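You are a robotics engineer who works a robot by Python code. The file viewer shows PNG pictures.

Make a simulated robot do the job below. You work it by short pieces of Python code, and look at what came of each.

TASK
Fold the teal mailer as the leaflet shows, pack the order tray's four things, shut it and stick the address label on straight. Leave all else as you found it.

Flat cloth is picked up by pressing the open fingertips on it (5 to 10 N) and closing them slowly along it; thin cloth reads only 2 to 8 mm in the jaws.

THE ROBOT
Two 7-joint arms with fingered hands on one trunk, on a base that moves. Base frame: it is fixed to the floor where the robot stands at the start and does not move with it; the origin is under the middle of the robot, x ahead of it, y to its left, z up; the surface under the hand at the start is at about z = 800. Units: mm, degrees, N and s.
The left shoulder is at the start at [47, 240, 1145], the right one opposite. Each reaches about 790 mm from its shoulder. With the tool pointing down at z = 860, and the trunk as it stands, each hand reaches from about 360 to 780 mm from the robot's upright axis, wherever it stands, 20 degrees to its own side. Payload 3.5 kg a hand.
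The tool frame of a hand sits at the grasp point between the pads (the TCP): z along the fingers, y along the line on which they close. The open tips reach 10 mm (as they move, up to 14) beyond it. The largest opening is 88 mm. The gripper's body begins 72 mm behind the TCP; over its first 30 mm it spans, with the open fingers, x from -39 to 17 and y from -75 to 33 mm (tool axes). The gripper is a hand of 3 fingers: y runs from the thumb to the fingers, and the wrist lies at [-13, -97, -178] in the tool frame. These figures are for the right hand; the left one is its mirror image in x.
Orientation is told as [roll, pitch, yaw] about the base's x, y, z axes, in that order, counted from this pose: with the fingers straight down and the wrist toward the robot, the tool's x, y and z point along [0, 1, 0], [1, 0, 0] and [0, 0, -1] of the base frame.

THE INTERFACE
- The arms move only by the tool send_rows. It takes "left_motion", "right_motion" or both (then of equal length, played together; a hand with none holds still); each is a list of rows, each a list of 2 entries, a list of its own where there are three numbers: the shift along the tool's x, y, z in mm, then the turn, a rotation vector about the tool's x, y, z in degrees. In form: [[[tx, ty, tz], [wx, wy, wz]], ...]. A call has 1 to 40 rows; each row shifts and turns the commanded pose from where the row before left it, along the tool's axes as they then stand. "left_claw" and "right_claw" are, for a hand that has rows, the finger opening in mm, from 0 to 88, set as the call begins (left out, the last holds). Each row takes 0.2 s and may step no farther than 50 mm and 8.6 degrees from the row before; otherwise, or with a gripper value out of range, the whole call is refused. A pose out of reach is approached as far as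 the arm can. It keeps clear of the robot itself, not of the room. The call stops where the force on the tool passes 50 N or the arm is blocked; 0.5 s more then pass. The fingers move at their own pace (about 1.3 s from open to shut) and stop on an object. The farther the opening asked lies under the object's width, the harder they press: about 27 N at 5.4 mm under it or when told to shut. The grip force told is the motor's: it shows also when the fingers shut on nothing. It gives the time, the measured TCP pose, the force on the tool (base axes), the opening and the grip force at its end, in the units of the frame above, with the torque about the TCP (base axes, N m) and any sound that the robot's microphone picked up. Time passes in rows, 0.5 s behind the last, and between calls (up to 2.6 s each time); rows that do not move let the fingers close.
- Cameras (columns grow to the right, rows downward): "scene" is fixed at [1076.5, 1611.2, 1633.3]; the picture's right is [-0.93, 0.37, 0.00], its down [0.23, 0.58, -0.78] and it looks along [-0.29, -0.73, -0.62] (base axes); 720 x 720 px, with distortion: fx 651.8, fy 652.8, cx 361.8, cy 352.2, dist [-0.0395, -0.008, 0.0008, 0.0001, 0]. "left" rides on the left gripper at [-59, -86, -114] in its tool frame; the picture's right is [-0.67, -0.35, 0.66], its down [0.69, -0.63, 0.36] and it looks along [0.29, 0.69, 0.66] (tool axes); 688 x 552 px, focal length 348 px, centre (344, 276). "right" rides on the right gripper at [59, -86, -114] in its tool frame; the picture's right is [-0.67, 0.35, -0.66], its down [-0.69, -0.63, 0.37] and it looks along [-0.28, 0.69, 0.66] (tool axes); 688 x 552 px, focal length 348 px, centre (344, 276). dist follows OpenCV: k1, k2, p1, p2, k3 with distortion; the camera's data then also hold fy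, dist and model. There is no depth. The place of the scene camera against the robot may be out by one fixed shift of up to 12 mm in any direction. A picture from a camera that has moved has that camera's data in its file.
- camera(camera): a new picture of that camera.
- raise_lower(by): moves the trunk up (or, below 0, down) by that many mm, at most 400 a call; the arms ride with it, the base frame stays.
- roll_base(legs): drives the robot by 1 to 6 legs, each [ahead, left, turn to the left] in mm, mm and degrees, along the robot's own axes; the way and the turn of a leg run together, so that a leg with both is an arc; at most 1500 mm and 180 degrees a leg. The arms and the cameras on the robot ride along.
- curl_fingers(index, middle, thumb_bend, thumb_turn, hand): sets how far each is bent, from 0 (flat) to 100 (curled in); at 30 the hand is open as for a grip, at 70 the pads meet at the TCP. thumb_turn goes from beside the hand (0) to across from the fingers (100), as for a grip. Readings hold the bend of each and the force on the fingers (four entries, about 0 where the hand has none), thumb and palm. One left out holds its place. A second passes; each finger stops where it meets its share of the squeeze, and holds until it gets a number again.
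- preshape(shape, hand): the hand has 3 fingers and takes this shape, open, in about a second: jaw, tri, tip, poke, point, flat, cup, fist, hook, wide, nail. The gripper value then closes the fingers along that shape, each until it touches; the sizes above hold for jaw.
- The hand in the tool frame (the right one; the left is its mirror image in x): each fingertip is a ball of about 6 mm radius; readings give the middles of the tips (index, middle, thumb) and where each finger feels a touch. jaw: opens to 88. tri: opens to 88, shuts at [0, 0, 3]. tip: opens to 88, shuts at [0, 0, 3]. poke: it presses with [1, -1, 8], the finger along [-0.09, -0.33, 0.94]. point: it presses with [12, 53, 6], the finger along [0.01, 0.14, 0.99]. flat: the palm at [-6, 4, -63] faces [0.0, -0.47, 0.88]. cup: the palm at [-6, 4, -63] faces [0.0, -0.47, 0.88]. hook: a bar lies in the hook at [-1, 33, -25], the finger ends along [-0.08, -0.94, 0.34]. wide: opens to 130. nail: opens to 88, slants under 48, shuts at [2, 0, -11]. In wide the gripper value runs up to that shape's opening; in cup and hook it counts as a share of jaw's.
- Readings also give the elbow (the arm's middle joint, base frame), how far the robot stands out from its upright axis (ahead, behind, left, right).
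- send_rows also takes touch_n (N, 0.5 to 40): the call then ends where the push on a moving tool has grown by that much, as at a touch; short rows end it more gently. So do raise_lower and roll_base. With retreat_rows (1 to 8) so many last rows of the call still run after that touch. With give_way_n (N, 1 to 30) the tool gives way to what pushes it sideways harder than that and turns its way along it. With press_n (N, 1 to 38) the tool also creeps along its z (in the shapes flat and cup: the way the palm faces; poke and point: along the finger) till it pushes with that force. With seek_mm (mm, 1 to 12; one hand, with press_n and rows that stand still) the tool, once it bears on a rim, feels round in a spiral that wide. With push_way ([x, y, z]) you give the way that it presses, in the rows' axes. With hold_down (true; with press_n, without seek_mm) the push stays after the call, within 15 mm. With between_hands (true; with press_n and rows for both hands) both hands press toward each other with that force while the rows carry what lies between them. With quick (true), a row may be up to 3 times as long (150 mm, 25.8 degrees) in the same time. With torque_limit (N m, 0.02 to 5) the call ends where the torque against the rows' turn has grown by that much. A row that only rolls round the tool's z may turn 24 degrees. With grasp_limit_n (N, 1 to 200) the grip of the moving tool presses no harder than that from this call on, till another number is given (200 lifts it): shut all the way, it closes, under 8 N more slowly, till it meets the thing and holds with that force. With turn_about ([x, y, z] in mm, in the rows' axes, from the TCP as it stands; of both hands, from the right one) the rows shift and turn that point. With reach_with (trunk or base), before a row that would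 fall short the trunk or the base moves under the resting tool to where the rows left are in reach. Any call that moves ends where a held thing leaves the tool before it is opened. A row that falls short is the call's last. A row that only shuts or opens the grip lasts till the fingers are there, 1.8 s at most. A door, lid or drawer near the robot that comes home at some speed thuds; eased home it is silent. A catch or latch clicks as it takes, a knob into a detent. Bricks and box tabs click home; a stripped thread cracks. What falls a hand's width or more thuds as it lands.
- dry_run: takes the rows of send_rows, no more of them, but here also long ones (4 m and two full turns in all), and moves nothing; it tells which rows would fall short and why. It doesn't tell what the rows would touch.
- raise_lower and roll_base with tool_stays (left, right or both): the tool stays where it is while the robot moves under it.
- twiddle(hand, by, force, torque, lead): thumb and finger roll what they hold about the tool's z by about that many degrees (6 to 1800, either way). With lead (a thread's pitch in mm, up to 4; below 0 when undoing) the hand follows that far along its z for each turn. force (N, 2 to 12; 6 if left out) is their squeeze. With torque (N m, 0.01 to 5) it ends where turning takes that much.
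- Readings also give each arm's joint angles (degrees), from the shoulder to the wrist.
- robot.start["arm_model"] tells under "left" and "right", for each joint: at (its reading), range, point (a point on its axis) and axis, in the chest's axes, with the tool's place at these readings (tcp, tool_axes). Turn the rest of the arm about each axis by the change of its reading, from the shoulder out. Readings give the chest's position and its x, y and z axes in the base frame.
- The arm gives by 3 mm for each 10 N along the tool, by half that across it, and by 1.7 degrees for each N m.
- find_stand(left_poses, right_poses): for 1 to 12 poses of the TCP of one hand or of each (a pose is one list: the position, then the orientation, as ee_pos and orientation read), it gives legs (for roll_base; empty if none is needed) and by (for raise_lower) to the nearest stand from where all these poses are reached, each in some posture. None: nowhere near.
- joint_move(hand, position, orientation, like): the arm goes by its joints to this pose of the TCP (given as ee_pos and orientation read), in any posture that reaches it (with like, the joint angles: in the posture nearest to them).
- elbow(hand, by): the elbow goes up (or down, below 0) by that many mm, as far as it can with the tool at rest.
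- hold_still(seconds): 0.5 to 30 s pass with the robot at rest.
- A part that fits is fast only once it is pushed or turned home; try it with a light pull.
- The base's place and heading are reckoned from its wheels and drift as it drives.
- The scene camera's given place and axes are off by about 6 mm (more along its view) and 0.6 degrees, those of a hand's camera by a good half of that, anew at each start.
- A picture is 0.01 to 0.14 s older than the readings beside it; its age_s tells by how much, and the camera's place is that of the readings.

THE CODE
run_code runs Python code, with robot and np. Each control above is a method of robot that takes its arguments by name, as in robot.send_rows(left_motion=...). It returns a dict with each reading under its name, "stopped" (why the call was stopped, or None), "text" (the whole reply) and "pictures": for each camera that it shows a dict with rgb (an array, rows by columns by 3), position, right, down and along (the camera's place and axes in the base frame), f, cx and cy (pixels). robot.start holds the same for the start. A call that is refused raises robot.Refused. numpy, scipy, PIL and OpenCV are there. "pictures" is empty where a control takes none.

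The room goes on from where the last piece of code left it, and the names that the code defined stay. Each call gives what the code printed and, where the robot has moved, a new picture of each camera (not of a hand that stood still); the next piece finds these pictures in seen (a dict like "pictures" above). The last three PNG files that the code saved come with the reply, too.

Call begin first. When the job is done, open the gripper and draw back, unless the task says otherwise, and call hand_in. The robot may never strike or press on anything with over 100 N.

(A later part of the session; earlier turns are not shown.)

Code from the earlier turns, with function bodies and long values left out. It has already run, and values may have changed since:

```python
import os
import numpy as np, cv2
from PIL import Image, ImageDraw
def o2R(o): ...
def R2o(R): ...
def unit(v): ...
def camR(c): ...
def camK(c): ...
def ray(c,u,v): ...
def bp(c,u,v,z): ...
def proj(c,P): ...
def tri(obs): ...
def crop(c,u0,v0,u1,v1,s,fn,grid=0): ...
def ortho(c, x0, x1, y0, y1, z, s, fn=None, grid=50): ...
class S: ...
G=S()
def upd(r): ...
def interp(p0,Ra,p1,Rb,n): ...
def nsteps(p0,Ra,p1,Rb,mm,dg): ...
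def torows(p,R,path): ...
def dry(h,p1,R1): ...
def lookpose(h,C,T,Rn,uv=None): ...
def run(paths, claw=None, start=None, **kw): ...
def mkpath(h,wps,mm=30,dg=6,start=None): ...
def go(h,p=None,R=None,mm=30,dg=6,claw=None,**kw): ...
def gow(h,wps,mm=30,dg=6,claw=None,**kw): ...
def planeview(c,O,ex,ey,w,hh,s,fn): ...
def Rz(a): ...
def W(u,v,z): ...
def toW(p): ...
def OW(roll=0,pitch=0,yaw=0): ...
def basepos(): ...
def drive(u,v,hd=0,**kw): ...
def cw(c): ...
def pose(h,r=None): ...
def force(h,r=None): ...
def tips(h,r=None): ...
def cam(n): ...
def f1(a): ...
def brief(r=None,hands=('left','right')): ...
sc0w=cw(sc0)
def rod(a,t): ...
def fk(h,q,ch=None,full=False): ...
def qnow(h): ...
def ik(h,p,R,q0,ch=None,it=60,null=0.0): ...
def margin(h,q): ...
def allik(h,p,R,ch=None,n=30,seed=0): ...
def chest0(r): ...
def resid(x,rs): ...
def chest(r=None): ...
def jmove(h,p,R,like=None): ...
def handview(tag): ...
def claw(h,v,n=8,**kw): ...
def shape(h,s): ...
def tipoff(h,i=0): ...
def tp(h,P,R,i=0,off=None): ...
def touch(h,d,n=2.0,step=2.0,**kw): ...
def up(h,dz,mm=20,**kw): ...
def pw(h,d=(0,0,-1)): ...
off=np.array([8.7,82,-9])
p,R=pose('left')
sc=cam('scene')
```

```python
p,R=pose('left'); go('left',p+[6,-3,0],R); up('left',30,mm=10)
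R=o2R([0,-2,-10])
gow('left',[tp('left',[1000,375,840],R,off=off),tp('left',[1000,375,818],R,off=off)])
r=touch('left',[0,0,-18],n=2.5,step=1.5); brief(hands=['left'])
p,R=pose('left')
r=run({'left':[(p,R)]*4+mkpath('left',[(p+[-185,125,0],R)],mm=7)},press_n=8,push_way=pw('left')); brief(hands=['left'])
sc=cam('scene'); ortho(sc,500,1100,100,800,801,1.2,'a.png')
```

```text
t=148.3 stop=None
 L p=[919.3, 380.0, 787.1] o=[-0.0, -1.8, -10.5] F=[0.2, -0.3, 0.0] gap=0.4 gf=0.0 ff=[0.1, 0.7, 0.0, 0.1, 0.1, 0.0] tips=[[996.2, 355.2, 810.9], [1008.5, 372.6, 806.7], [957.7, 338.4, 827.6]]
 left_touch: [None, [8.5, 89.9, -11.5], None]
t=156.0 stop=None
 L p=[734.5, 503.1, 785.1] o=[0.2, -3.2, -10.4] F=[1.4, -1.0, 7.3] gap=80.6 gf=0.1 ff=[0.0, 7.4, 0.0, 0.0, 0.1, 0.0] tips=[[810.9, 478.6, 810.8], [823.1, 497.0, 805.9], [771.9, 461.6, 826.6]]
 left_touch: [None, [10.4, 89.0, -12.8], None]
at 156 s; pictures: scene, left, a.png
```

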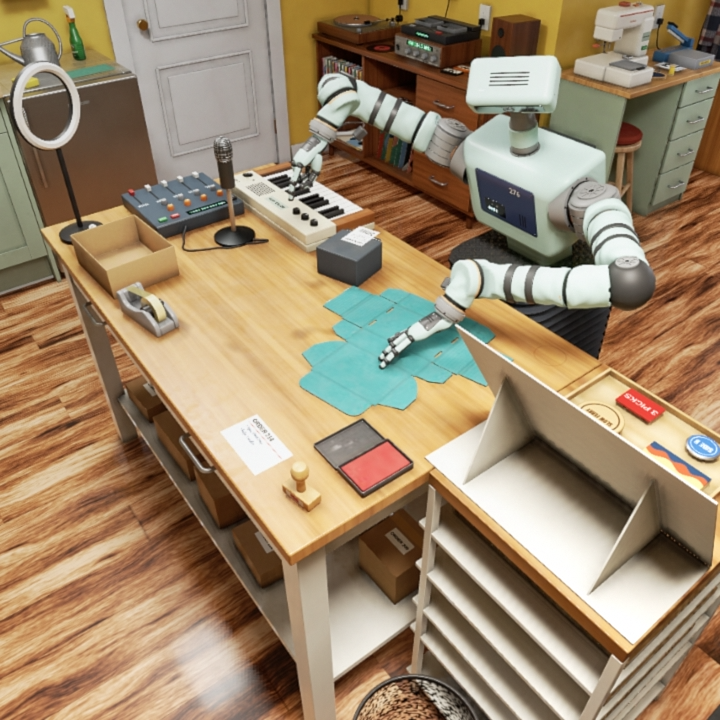

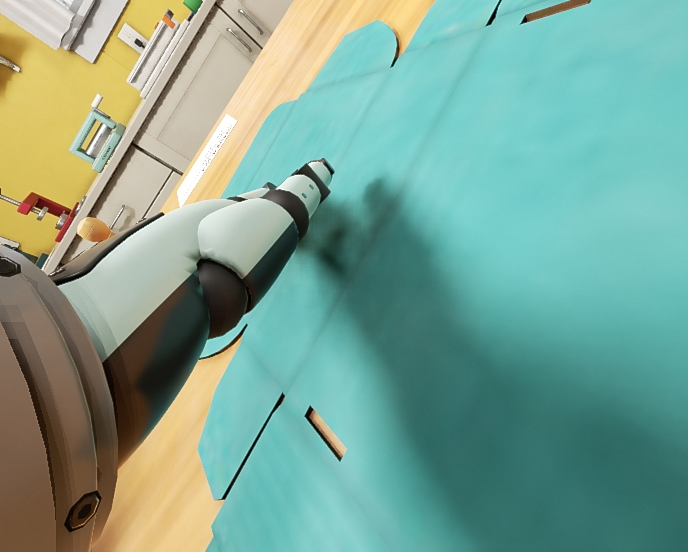

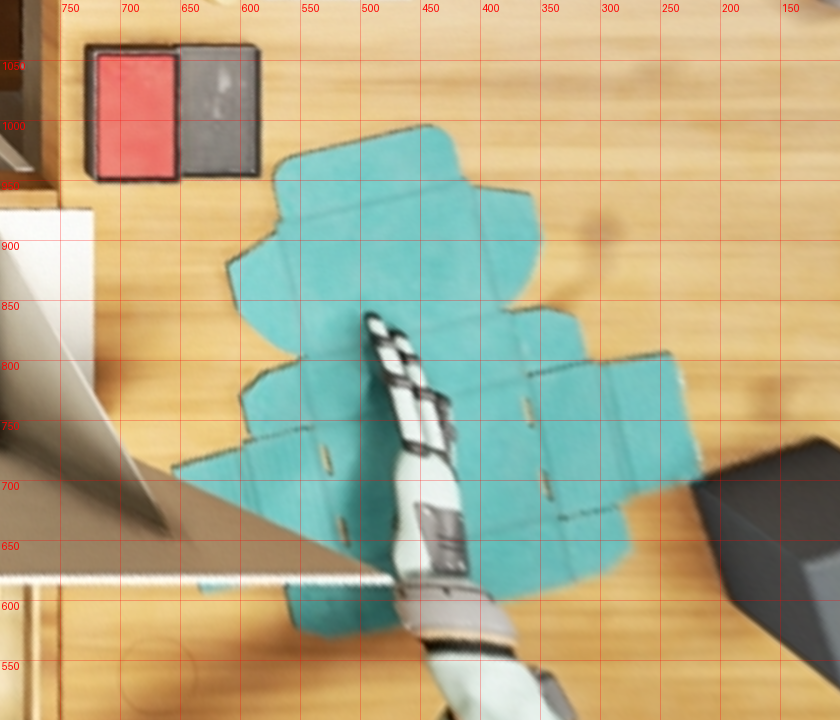

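```python
up('left',40,mm=10)
shape('left','jaw')
R=o2R([0,0,7])
gow('left',[([720,442,850],R),([720,442,820],R)])
r=touch('left',[0,0,-18],n=2.5,step=1.5); brief(hands=['left'])
p,R=pose('left')
path=[(p,R)]*4+mkpath('left',[(p+[5,22,0],R),(p+[10,42,0],o2R([0,0,-7]))],mm=3,dg=1.2)
r=run({'left':path},press_n=8,push_way=pw('left')); brief(hands=['left'])
sc=cam('scene'); ortho(sc,500,1100,100,800,801,1.2,'a.png')
```

```text
t=162.3 stop=stopped in row 8 (left hand): the force on the tool changed by as much as was asked; the commanded pose now lies on the row's line, as far along as the tool got
 L p=[720.5, 442.3, 813.2] o=[0.0, 0.1, 6.6] F=[-0.0, -0.5, 1.2] gap=88.0 gf=0.1 ff=[0.1, 0.9, 0.0, 0.0, 0.0, 0.0] tips=[[770.7, 442.9, 811.2], [769.5, 457.3, 808.7], [670.8, 436.1, 812.9]]
 left_touch: [None, [7.5, 52.2, 9.5], None]
 stopped in row 8 (left hand): the force on the tool changed by as much as was asked; the commanded pose now lies on the row's line, as far along as the tool got
t=167.5 stop=None
 L p=[730.7, 482.8, 811.5] o=[-0.1, -0.7, -6.9] F=[-2.8, -2.5, 8.2] gap=87.8 gf=0.0 ff=[0.0, 7.1, 0.1, 0.0, 0.0, 0.0] tips=[[779.6, 471.6, 810.2], [780.7, 485.8, 809.0], [680.9, 488.3, 810.5]]
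 left_touch: [None, [9.1, 51.4, 10.0], None]
at 168 s; pictures: scene, left, a.png
```

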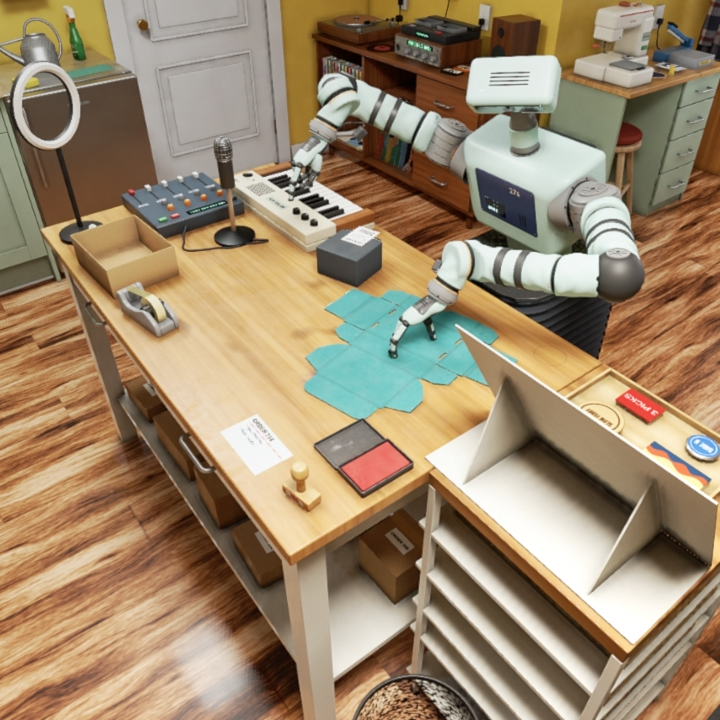

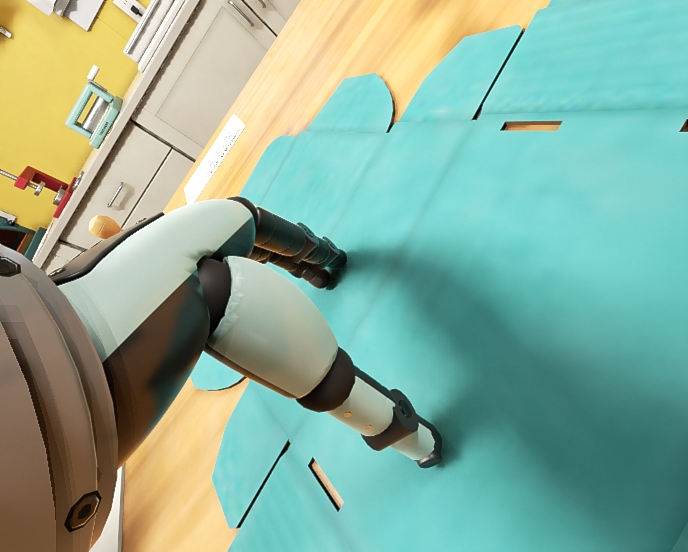

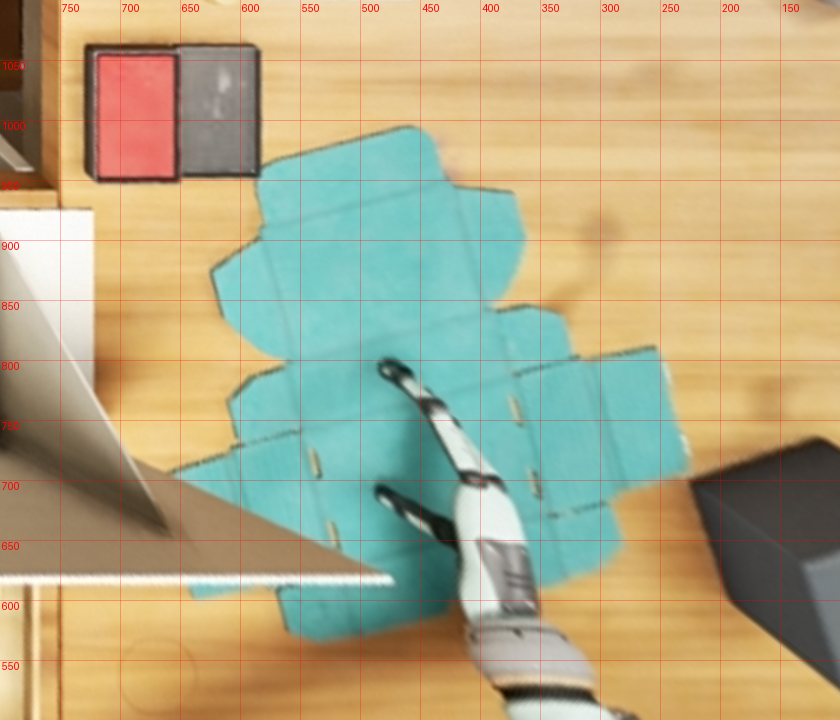

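```python
up('left',50,mm=10)
shape('left','flat')
R=o2R([0,0,-60])
p,_=tp('left',[610,395,840],R,off=off); q,a,b=ik('left',p,R,qnow('left')); print(np.round(q),a,dry('left',p,R))
gow('left',[tp('left',[612,395,860],R,off=off),tp('left',[612,395,818],R,off=off)])
r=touch('left',[0,0,-18],n=2.5,step=1.5); brief(hands=['left'])
p,R=pose('left')
r=run({'left':[(p,R)]*4+mkpath('left',[(p+[-8,55,0],R)],mm=7)},press_n=8,push_way=pw('left')); brief(hands=['left'])
sc=cam('scene'); ortho(sc,500,1100,100,800,801,1.2,'a.png')
```

```text
[  43.   24.   -1.  142.  133. -162.   73.] 6.446795535052214 every row is in reach
left fingertips at the last pose, as now bent (base frame): [[466.0, 533.0, 849.0], [483.0, 542.0, 842.0], [417.0, 536.0, 867.0]]
t=175.5 stop=stopped in row 9 (left hand): the arm was blocked (forearm on something outside); the commanded pose is now the measured one
 L p=[570.5, 461.8, 842.9] o=[1.3, 0.0, -57.7] F=[-0.2, -0.6, 0.5] gap=80.9 gf=0.0 ff=[0.0, 0.0, 0.0, 0.1, 0.1, 0.1] tips=[[604.9, 388.0, 863.2], [623.4, 393.4, 854.7], [566.0, 403.8, 881.8]]
 the left forearm leant on something, up to 57 N: 
 hardest press of base, trunk or arm so far: 57 N
 stops so far: 2
 stopped in row 9 (left hand): the arm was blocked (forearm on something outside); the commanded pose is now the measured one
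t=176.5 stop=stopped in row 3 (left hand): the arm was blocked; the commanded pose is now the measured one
 L p=[572.8, 464.6, 842.2] o=[1.7, 0.0, -57.6] F=[0.5, -0.5, -0.3] gap=80.9 gf=0.1 ff=[0.1, 0.1, 0.0, 0.0, 0.0, 0.0] tips=[[607.2, 390.8, 862.4], [626.6, 397.3, 855.4], [568.2, 406.4, 880.9]]
 the left forearm leant on something, up to 54 N: 
 hardest press of base, trunk or arm so far: 57 N
 stops so far: 3
 stopped in row 3 (left hand): the arm was blocked; the commanded pose is now the measured one
at 176 s; hardest press of base, trunk or arm so far: 57 N; pictures: scene, left, a.png
```

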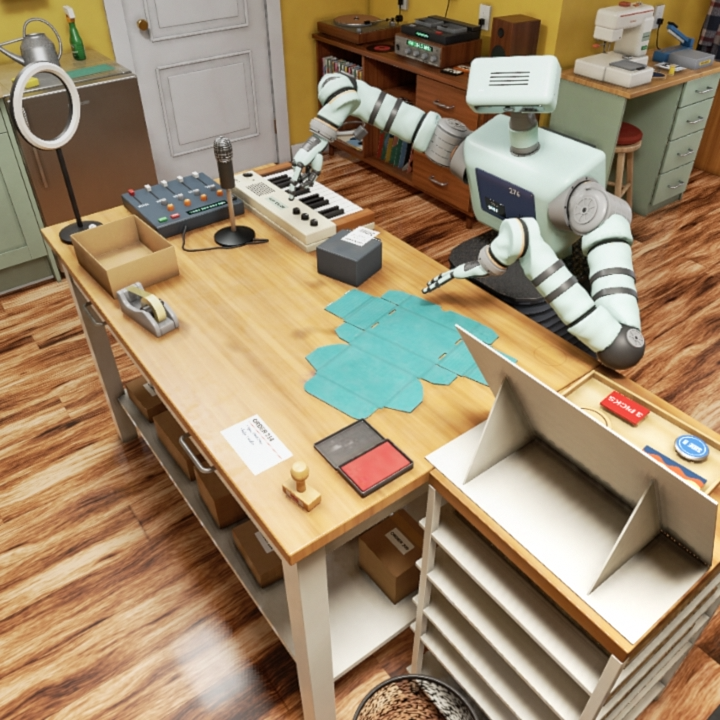

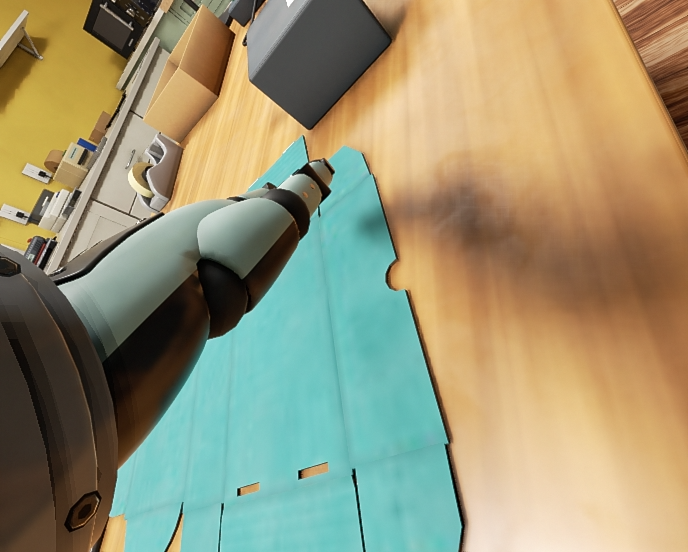

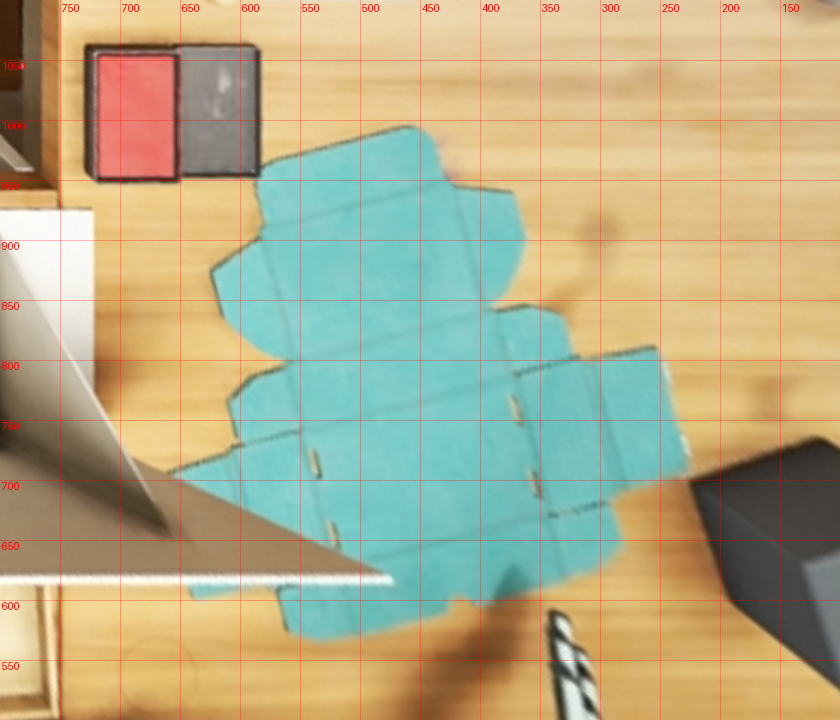

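```python
print(qnow('left'),toW(G.last['left_elbow']))
r=upd(robot.elbow(hand='left',by=150)); brief(hands=['left']); print(qnow('left'),toW(G.last['left_elbow']))
sc=cam('scene')
ortho(sc0w,430,760,700,1130,815,2,'a.png'); ortho(sc,430,760,700,1130,815,2,'b.png')
Image.fromarray(np.hstack([np.array(Image.open('a.png')),np.array(Image.open('b.png'))])).save('a.png'); os.remove('b.png')
print(fk('left',qnow('left'),full=True)[2].round())
```

```text
[  48.6   54.5  -14.3  144.   105.9 -109.3   52.5] [453.40848936 779.89632758 864.4       ]
t=177.5 stop=None
 L p=[573.3, 464.7, 842.2] o=[1.6, 0.1, -57.7] F=[-0.3, -0.3, 0.9] gap=80.9 gf=0.1 ff=[0.1, 0.1, 0.0, 0.0, 0.1, 0.0] tips=[[607.7, 390.8, 862.3], [626.8, 394.6, 857.6], [568.7, 406.5, 880.9]]
 left hand out of reach, approached as far as the arm can: row 1
 hardest press of base, trunk or arm so far: 57 N
 stops so far: 3
[ 55.7  69.9 -26.7 144.4  99.1 -87.1  47.8] [450.58361882 814.61390391 940.1       ]
[[ 277.  504. 1006.]
 [ 295.  569. 1008.]
 [ 336.  647.  986.]
 [ 456.  816.  940.]
 [ 499.  734.  966.]
 [ 529.  550. 1022.]
 [ 547.  523.  978.]]
at 178 s; hardest press of base, trunk or arm so far: 57 N; pictures: scene, a.png
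```

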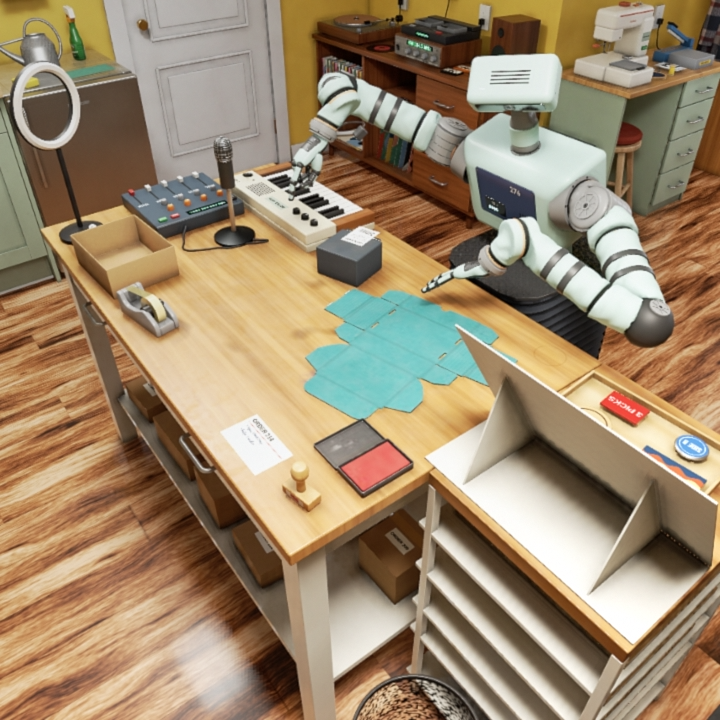

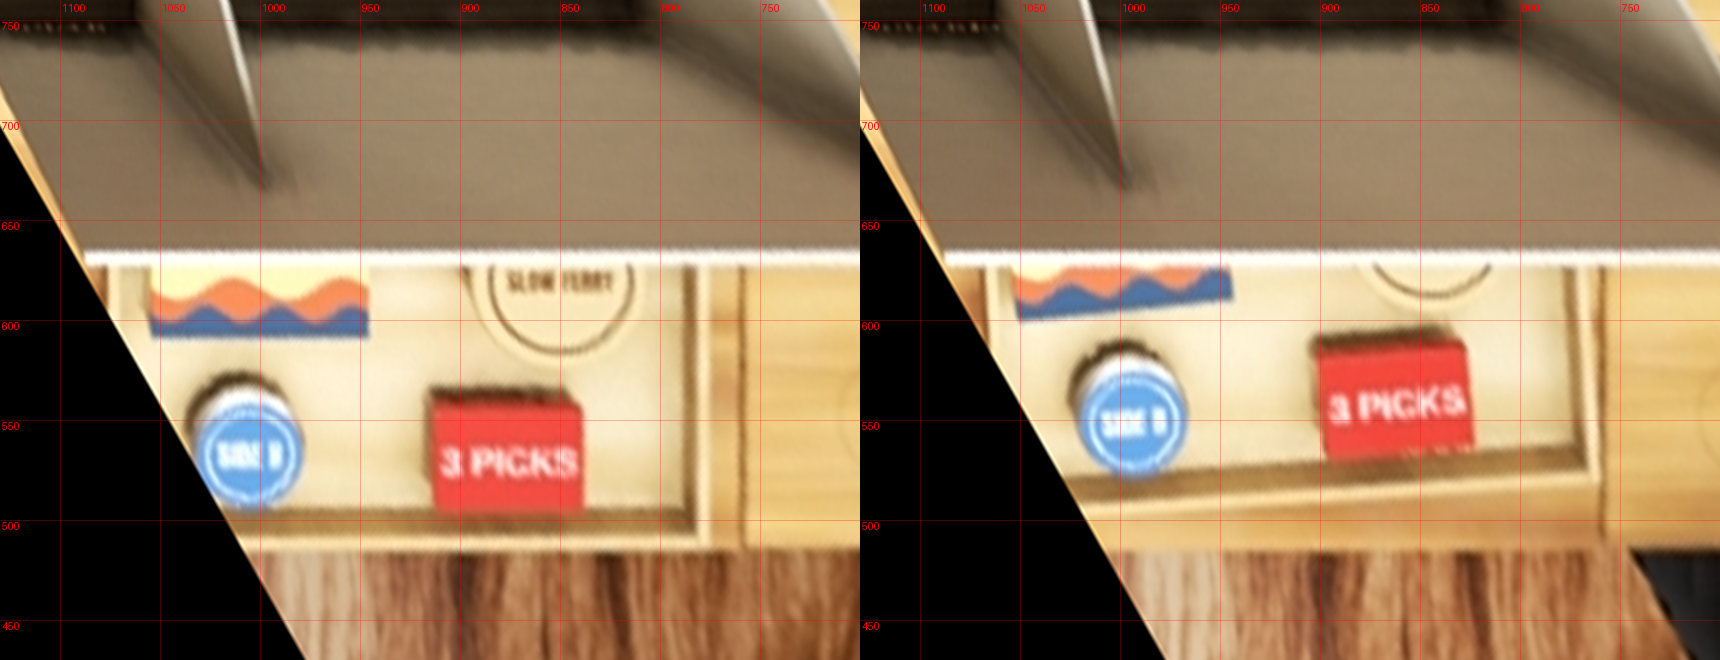

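```python
lib6 = r'''
from scipy.spatial import cKDTree
class Abort(Exception): pass
def _prism(poly,z1,step=12):
    poly=np.array(poly,float); pts=[]
    for z in list(np.arange(800,z1,step))+[z1]:
        for i in range(len(poly)):
            a,b=poly[i],poly[(i+1)%len(poly)]
            for t in np.linspace(0,1,int(np.linalg.norm(b-a)/step)+2): pts.append([*(a+(b-a)*t),z])
    n=int(np.linalg.norm(poly[1]-poly[0])/step)+2; m=int(np.linalg.norm(poly[3]-poly[0])/step)+2
    for s in np.linspace(0,1,n):
        for t in np.linspace(0,1,m): pts.append([*(poly[0]+(poly[1]-poly[0])*s+(poly[3]-poly[0])*t),z1])
    return np.array(pts)
OBS={}
OBS['tray']=_prism([(480,760),(730,760),(730,1090),(480,1090)],822)
OBS['leaflet']=np.array([[722+158*t,v,800+257*t] for t in np.linspace(0,1,26) for v in np.linspace(716,1145,36)])
OBS['printer']=_prism([(560,182),(690,224),(727,116),(597,74)],884)
OBS['keys']=_prism([(485,50),(760,50),(760,-500),(485,-500)],872)
OBS['mic']=_prism([(760,-210),(830,-210),(830,-130),(760,-130)],1110)
OBS['pad']=_prism([(935,578),(1055,578),(1055,730),(935,730)],818)
TREES={k:cKDTree(v) for k,v in OBS.items()}
def spheres(h,q,ch=None):
    p,R,pts,_=fk(h,q,ch,True); s=1 if h=='right' else -1
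    wr=p+R@np.array([-13*s,-97,-178]); el=pts[3]; sh=pts[1]
    out=[('elbow',el,66)]
    for t in (.35,.7): out.append(('upper',sh+(el-sh)*t,58))
    for t in (.25,.5,.75,.95): out.append(('fore',el+(pts[5]-el)*t,55))
    out+=[('wrist',wr,52),('flange',p+R@np.array([-10*s,-62,-122]),44),('cam',p+R@np.array([62*s,-92,-120]),24),('palm',p+R@np.array([0,-15,-85]),22)]
    return out
def clear(h,q,ch=None):
    best=(1e9,None,None)
    for nm,c,r in spheres(h,q,ch):
        d=np.hypot(max(455-c[0],0),max(c[2]-800,0))-r
        if d<best[0]: best=(d,nm,'table')
        for k,t in TREES.items():
            d=t.query(c)[0]-r
            if d<best[0]: best=(d,nm,k)
    return (round(float(best[0])),)+best[1:]
def simpath(h,path,q0=None,ch=None):
    q=qnow(h) if q0 is None else q0; worst=(1e9,); err=0; mg=1e9; ez=1e9
    for p,R in path:
        q,a,b=ik(h,p,R,q,ch,it=25); err=max(err,a+2*b); mg=min(mg,margin(h,q))
        c=clear(h,q,ch); ez=min(ez,fk(h,q,ch,True)[2][3][2])
        if c[0]<worst[0]: worst=c
    return dict(clear=worst,err=round(float(err),1),margin=round(float(mg)),elbow_z=round(float(ez)),q=np.round(q))
def elb(h): return np.round(toW(G.last[h+'_elbow']))
def check(r,touch_ok=False):
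    t=r['text']
    if 'leant' in t or 'blocked' in t: brief(r); raise Abort('arm contact')
    if r['stopped'] and not (touch_ok and 'as much as was asked' in r['stopped']): brief(r); raise Abort(r['stopped'])
    if 'out of reach' in t: brief(r); raise Abort('out of reach')
G.minclear=12; G.chunk=6
def run(paths,claw=None,start=None,chunk=None,**kw):
    # guarded: predicted clearance first, then short pieces with the real posture checked in between
    n=max(len(v) for v in paths.values()); rows={}; full={}
    for h,pa in paths.items():
        p,R=(start or {}).get(h) or pose(h)
        full[h]=list(pa)+[pa[-1]]*(n-len(pa)); rows[h]=torows(p,R,full[h])
    i=0
    while i<n:
        j=i; 
        while j<n and j-i<40:
            j+=1
            if 'press_n' in kw or 'touch_n' in kw or chunk==40: continue
            if any(sum(np.linalg.norm(r_[0])+4*np.linalg.norm(r_[1]) for r_ in rows[h][i:j])>130 for h in rows): break
        for h in rows:
            sub=full[h][i:j]; s=simpath(h,sub[::max(1,len(sub)//5)]+[sub[-1]]); c0=clear(h,qnow(h))
            lim=G.minclear+(25 if s['clear'][1] in ('elbow','fore','upper') else 0)
            if s['clear'][0]<lim and s['clear'][0]<c0[0]+1: raise Abort('%s predicted clearance %s now %s'%(h,s,c0))
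        a={h+'_motion':rows[h][i:j] for h in rows}
        if claw and i==0:
            for h,v in claw.items(): a[h+'_claw']=v
        r=upd(robot.send_rows(**a,**kw)); check(r,'touch_n' in kw)
        if r['stopped']: break
        i=j
    return r
def brief(r=None,hands=('left','right')):
    r=r or G.last
    s='t=%.1f'%r['time']+(' STOP '+r['stopped'][:95] if r['stopped'] else '')
    for h in hands:
        p,R=pose(h,r)
        s+='\n %s p=%s o=%s F=%s gap=%s ff=%s tips=%s elb=%s'%(h[0].upper(),f1(p),f1(R2o(R)),f1(force(h,r)),r[h+'_finger_gap'],r[h+'_finger forces'][:2]+r[h+'_finger forces'][4:],f1(tips(h,r)),np.round(toW(r[h+'_elbow'])))
    known=set(robot.start.keys())
    for k in r:
        if k not in known and not any(x in k for x in ('allow a turn','so far','stopped in')): s+='\n %s: %s'%(k,r[k])
    print(s)
'''
open('lib6.py','w').write(lib6); exec(lib6)
print(clear('left',np.array([48.6,54.5,-14.3,144.,105.9,-109.3,52.5])),clear('left',qnow('left')),clear('right',qnow('right')))
r=upd(robot.raise_lower(by=120)); brief(); print(chest()[0])
print(clear('left',qnow('left')),clear('right',qnow('right')))
```

```text
(-17, 'elbow', 'tray') (54, 'elbow', 'tray') (171, 'upper', 'keys')
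t=179.6
 L p=[574.8, 463.9, 961.2] o=[1.4, 0.2, -57.6] F=[0.5, 0.8, 0.0] gap=80.9 ff=[0.0, 0.0, 0.0, 0.0] tips=[[609.3, 390.0, 981.2], [629.8, 394.3, 975.0], [570.4, 405.6, 999.9]] elb=[ 413.  811. 1127.]
 R p=[739.1, 120.7, 1140.4] o=[0.2, 0.0, -0.3] F=[0.0, -0.2, 0.2] gap=80.6 ff=[0.0, 0.0, 0.1, 0.0] tips=[[792.0, 131.9, 1139.8], [734.3, 113.2, 1188.3], [764.4, 135.3, 1162.6]] elb=[ 443.  -99. 1273.]
[ 186.92754017  350.40962346 1151.13841173]
(225, 'palm', 'table') (252, 'flange', 'mic')
at 180 s; hardest press of base, trunk or arm so far: 57 N; pictures: scene, right, left
```

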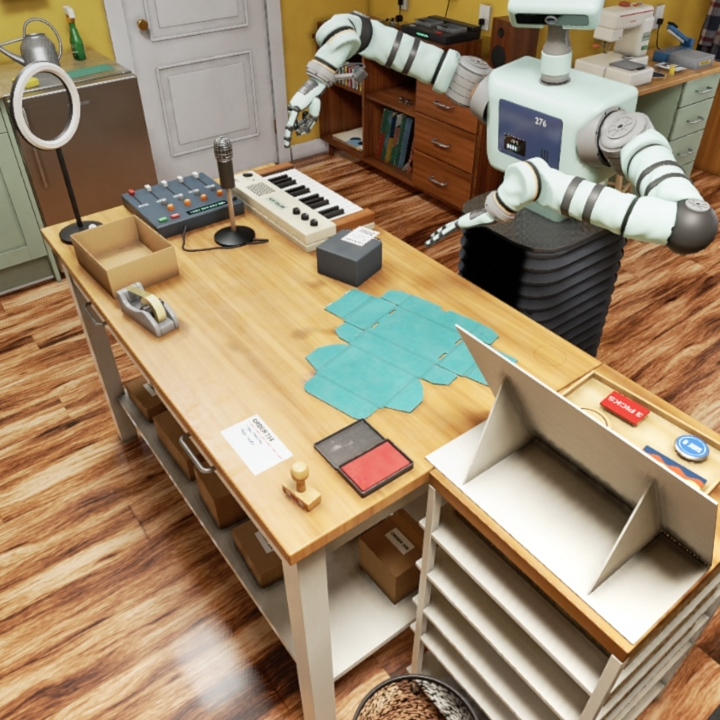

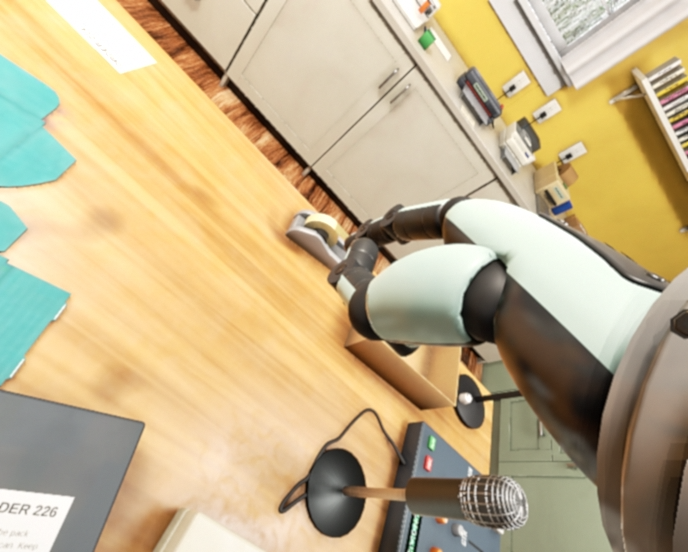

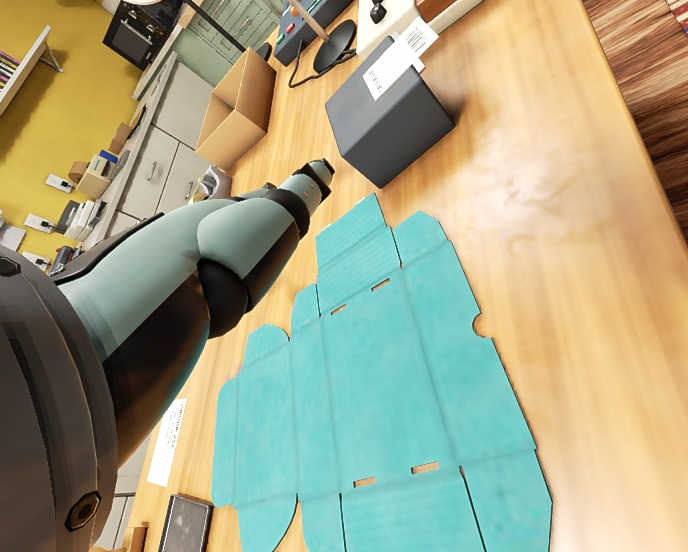

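```python
r=drive(165,450); check(r)
R=o2R([0,0,-50])
wps=[tp('left',[620,395,880],R,off=off),tp('left',[612,395,818],R,off=off)]
print(simpath('left',mkpath('left',wps+[tp('left',[604,450,806],R,off=off)])))
gow('left',wps); brief(hands=['left'])
r=touch('left',[0,0,-18],n=2.5,step=1.5); brief(hands=['left'])
p,R=pose('left')
r=run({'left':[(p,R)]*4+mkpath('left',[(p+[-8,55,0],R)],mm=7)},press_n=8,push_way=pw('left')); brief(hands=['left'])
sc=cam('scene'); ortho(sc,500,1100,100,800,801,1.2,'a.png')
```

```text
base [ 1.62982095e+02  4.50738069e+02 -3.00000000e-01] None
{'clear': (60, 'palm', 'table'), 'err': 0.0, 'margin': 11, 'elbow_z': 986, 'q': array([ 48.,  49., -67., 125.,  51., -68.,  56.])}
t=184.9
 L p=[553.7, 452.1, 808.7] o=[0.1, 0.3, -50.0] F=[-0.7, 0.5, 0.6] gap=80.9 ff=[0.0, 0.1, 0.0, 0.0] tips=[[598.0, 383.7, 828.8], [615.9, 391.4, 821.5], [557.8, 394.3, 848.1]] elb=[452. 819. 991.]
t=188.2 STOP stopped in row 12 (left hand): the force on the tool changed by as much as was asked; the comma
 L p=[552.1, 452.6, 791.0] o=[0.0, 0.0, -50.1] F=[0.5, -0.2, 0.3] gap=80.9 ff=[0.1, 0.1, 0.0, 0.0] tips=[[596.4, 384.3, 811.5], [616.3, 390.7, 809.2], [556.1, 395.0, 830.7]] elb=[447. 814. 978.]
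t=191.1
 L p=[545.4, 504.0, 786.2] o=[0.2, -1.6, -50.5] F=[0.9, -3.7, 10.6] gap=80.9 ff=[1.0, 8.6, 0.1, 0.0] tips=[[587.6, 436.2, 809.1], [609.5, 439.4, 806.8], [548.1, 447.2, 827.1]] elb=[419. 867. 993.]
 left_touch: [[-9.4, 80.7, -14.6], [8.2, 89.7, -15.4], None]
at 191 s; hardest press of base, trunk or arm so far: 57 N; pictures: scene, right, left, a.png
```

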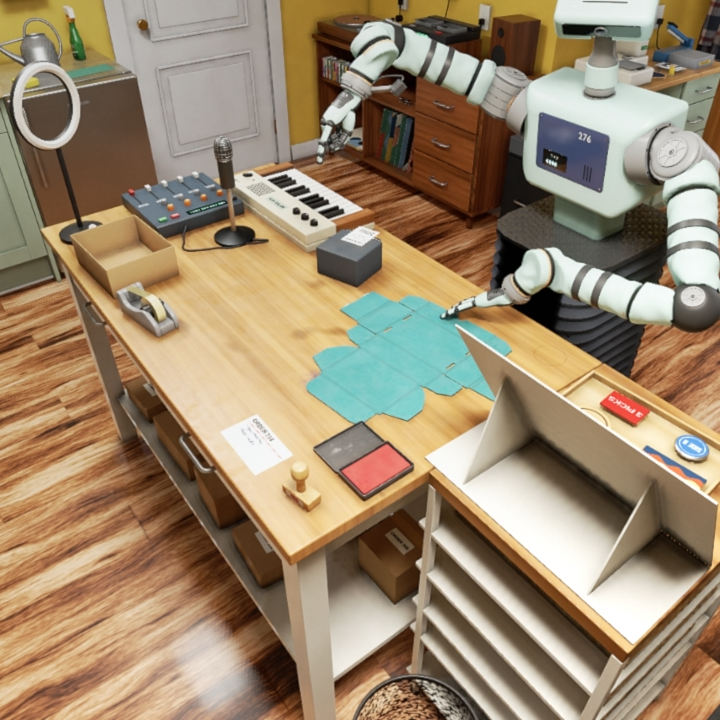

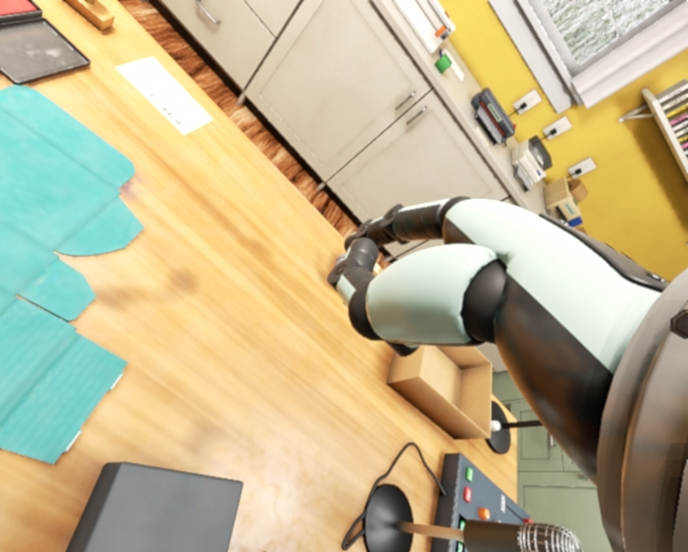

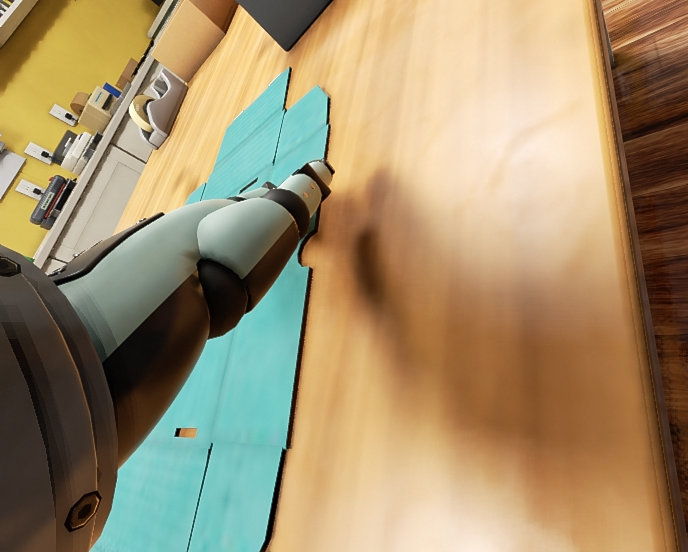

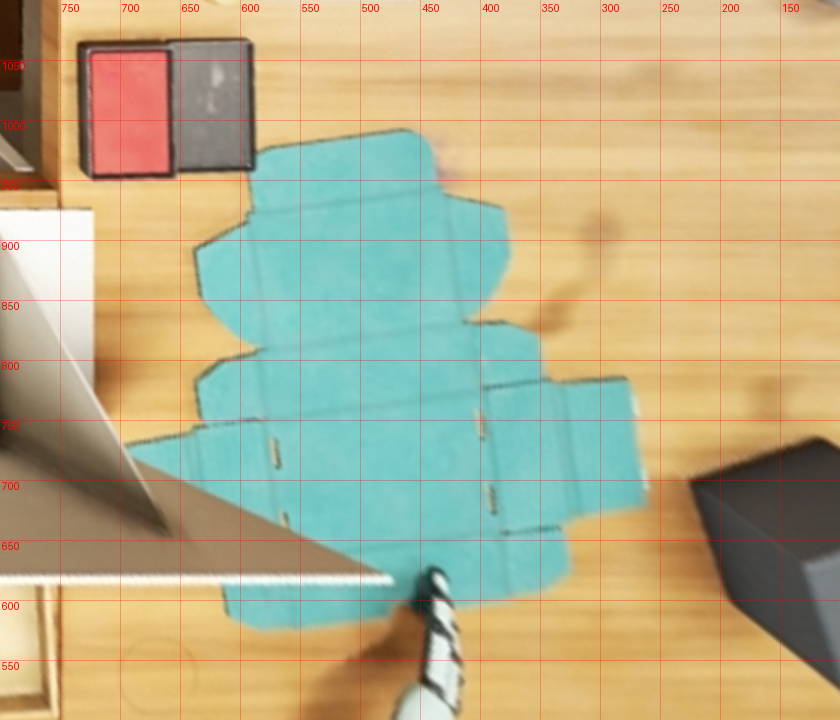

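```python
p,R=pose('left'); go('left',p+[0,-4,0],R); up('left',25,mm=8)
R=o2R([0,0,-30])
gow('left',[tp('left',[690,410,835],R,off=off),tp('left',[690,410,815],R,off=off)])
r=touch('left',[0,0,-18],n=2.5,step=1.5); brief(hands=['left'])
p,R=pose('left')
r=run({'left':[(p,R)]*4+mkpath('left',[(p+[-36,-6,0],R)],mm=6)},press_n=7,push_way=pw('left')); brief(hands=['left'])
p,R=pose('left'); go('left',p+[4,0,0],R); up('left',40,mm=8); up('left',100)
sc=cam('scene'); ortho(sc,500,1100,100,800,801,1.2,'a.png')
```

```text
t=197.9 STOP stopped in row 12 (left hand): the force on the tool changed by as much as was asked; the comma
 L p=[615.3, 443.8, 792.1] o=[0.5, -0.2, -30.0] F=[0.6, 0.8, 0.7] gap=0.2 ff=[0.1, 1.1, 0.0, 0.1] tips=[[681.3, 394.4, 813.6], [696.1, 406.8, 808.0], [638.5, 390.9, 831.7]] elb=[458. 781. 968.]
 left_touch: [None, [8.9, 88.5, -11.4], None]
t=200.6
 L p=[580.3, 437.9, 785.6] o=[0.4, -1.3, -29.9] F=[0.8, 0.5, 7.5] gap=80.7 ff=[0.0, 7.1, 0.0, 0.0] tips=[[643.6, 389.3, 808.0], [663.3, 400.4, 806.3], [603.0, 385.5, 826.1]] elb=[443. 779. 950.]
 left_touch: [None, [9.1, 90.4, -15.1], None]
at 204 s; hardest press of base, trunk or arm so far: 57 N; pictures: scene, left, a.png
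```

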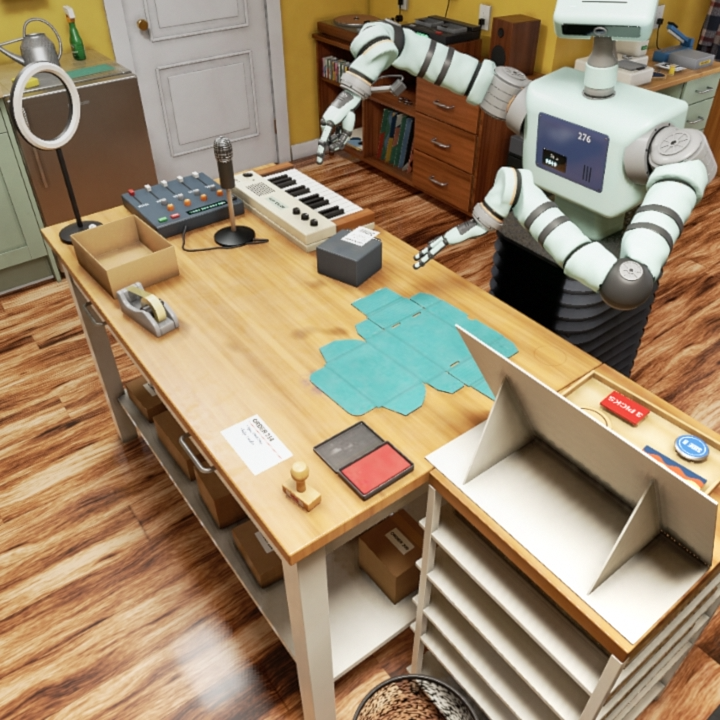

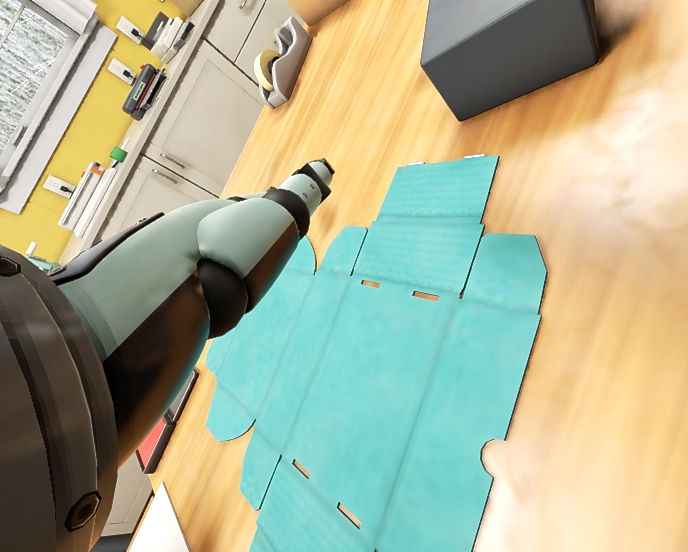

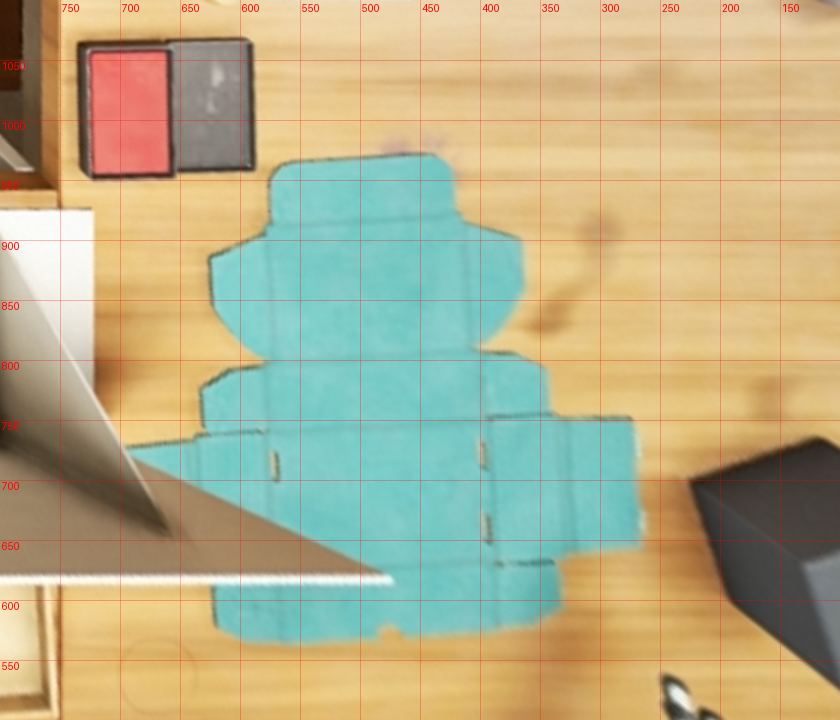

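```python
def lift_elbow(h,z=1080):
    e=elb(h)[2]
    if e<z-15: r=upd(robot.elbow(hand=h,by=float(z-e)))
    return elb(h)
def snap(h):
    c=cam(h); c['tool']=pose(h); c['hand']=h; c['tips']=np.array(G.last[h+'_fingertips']); return c
shape('left','jaw'); shape('right','jaw'); print(lift_elbow('left',1120))
CV=[]
ctr=np.array([672,481,800.])
for C,T,Rn in [([560,560,1130],[690,470,800],[0,10,-10]),([660,620,1100],[700,480,800],[0,15,-55]),([640,480,1130],[720,500,800],[0,25,0]),([540,440,1020],[660,480,800],[0,10,20])]:
    p,R=lookpose('left',C,T,o2R(Rn),uv=(490,240))
    s=simpath('left',mkpath('left',[(p,R)])); print(f1(p),f1(R2o(R)),s)
    if s['err']>3: continue
    go('left',p,R); CV.append(snap('left')); print(elb('left'))
go('left',[650,700,1080],o2R([0,0,0])); print(elb('left'))
for C,T,Rn in [([560,400,1130],[690,490,800],[0,10,10]),([660,340,1100],[700,480,800],[0,15,55]),([640,480,1130],[720,460,800],[0,25,0]),([540,500,1020],[660,480,800],[0,10,-20])]:
    p,R=lookpose('right',C,T,o2R(Rn),uv=(198,240))
    s=simpath('right',mkpath('right',[(p,R)])); print(f1(p),f1(R2o(R)),s)
    if s['err']>3: continue
    go('right',p,R); CV.append(snap('right')); print(elb('right'))
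ims=[cv2.resize(c['rgb'],(430,345)) for c in CV]
while len(ims)<8: ims.append(ims[0]*0)
Image.fromarray(np.vstack([np.hstack(ims[:4]),np.hstack(ims[4:])])).save('a.png')
```

```text
[ 521.  783. 1122.]
[632.4, 590.9, 997.1] [-6.3, 10.5, -14.0] {'clear': (198, 'palm', 'table'), 'err': 0.0, 'margin': 18, 'elbow_z': 1132, 'q': array([ 84.,  70., -66., 121., 100., -83.,  86.])}
[ 452.  896. 1188.]
[738.4, 593.0, 969.7] [-4.5, 9.6, -57.2] {'clear': (123, 'flange', 'leaflet'), 'err': 0.0, 'margin': 27, 'elbow_z': 1134, 'q': array([ 79.,  53., -58.,  82., 118., -83.,  11.])}
[ 493.  840. 1135.]
[678.6, 557.0, 1001.8] [7.2, 20.4, 4.2] {'clear': (135, 'flange', 'leaflet'), 'err': 0.0, 'margin': 46, 'elbow_z': 1142, 'q': array([ 103.,   51.,  -83.,   98.,  116., -101.,  102.])}
[ 512.  796. 1229.]
[587.8, 528.9, 903.1] [2.3, 4.4, 21.8] {'clear': (167, 'palm', 'table'), 'err': 0.0, 'margin': 10, 'elbow_z': 1210, 'q': array([ 102.,   43.,  -99.,  124.,   94., -105.,  162.])}
[ 526.  764. 1214.]
[ 364.  940. 1260.]
[631.4, 368.8, 998.0] [6.3, 10.6, 14.0] {'clear': (226, 'palm', 'printer'), 'err': 0.0, 'margin': 23, 'elbow_z': 1212, 'q': array([  96.,   59.,  -77.,  117., -128.,   82., -132.])}
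[ 488.   51. 1220.]
[737.8, 366.1, 970.6] [4.5, 9.7, 57.2] {'clear': (200, 'flange', 'printer'), 'err': 91.9, 'margin': 2, 'elbow_z': 1194, 'q': array([ 107.,   57.,  -98.,   95., -106.,   47., -170.])}
[677.7, 403.1, 1002.9] [-7.2, 20.5, -4.2] {'clear': (232, 'palm', 'printer'), 'err': 0.0, 'margin': 32, 'elbow_z': 1220, 'q': array([ 108.,   40.,  -87.,   90., -123.,  100., -137.])}
[ 525.  157. 1244.]
[589.7, 421.7, 898.0] [1.5, 5.9, -19.4] {'clear': (162, 'palm', 'table'), 'err': 0.0, 'margin': 11, 'elbow_z': 1188, 'q': array([ 100.,   35.,  -94.,  118., -153.,  104.,  -85.])}
[ 534.  162. 1194.]
at 231 s; hardest press of base, trunk or arm so far: 57 N; pictures: scene, right, left, a.png
```

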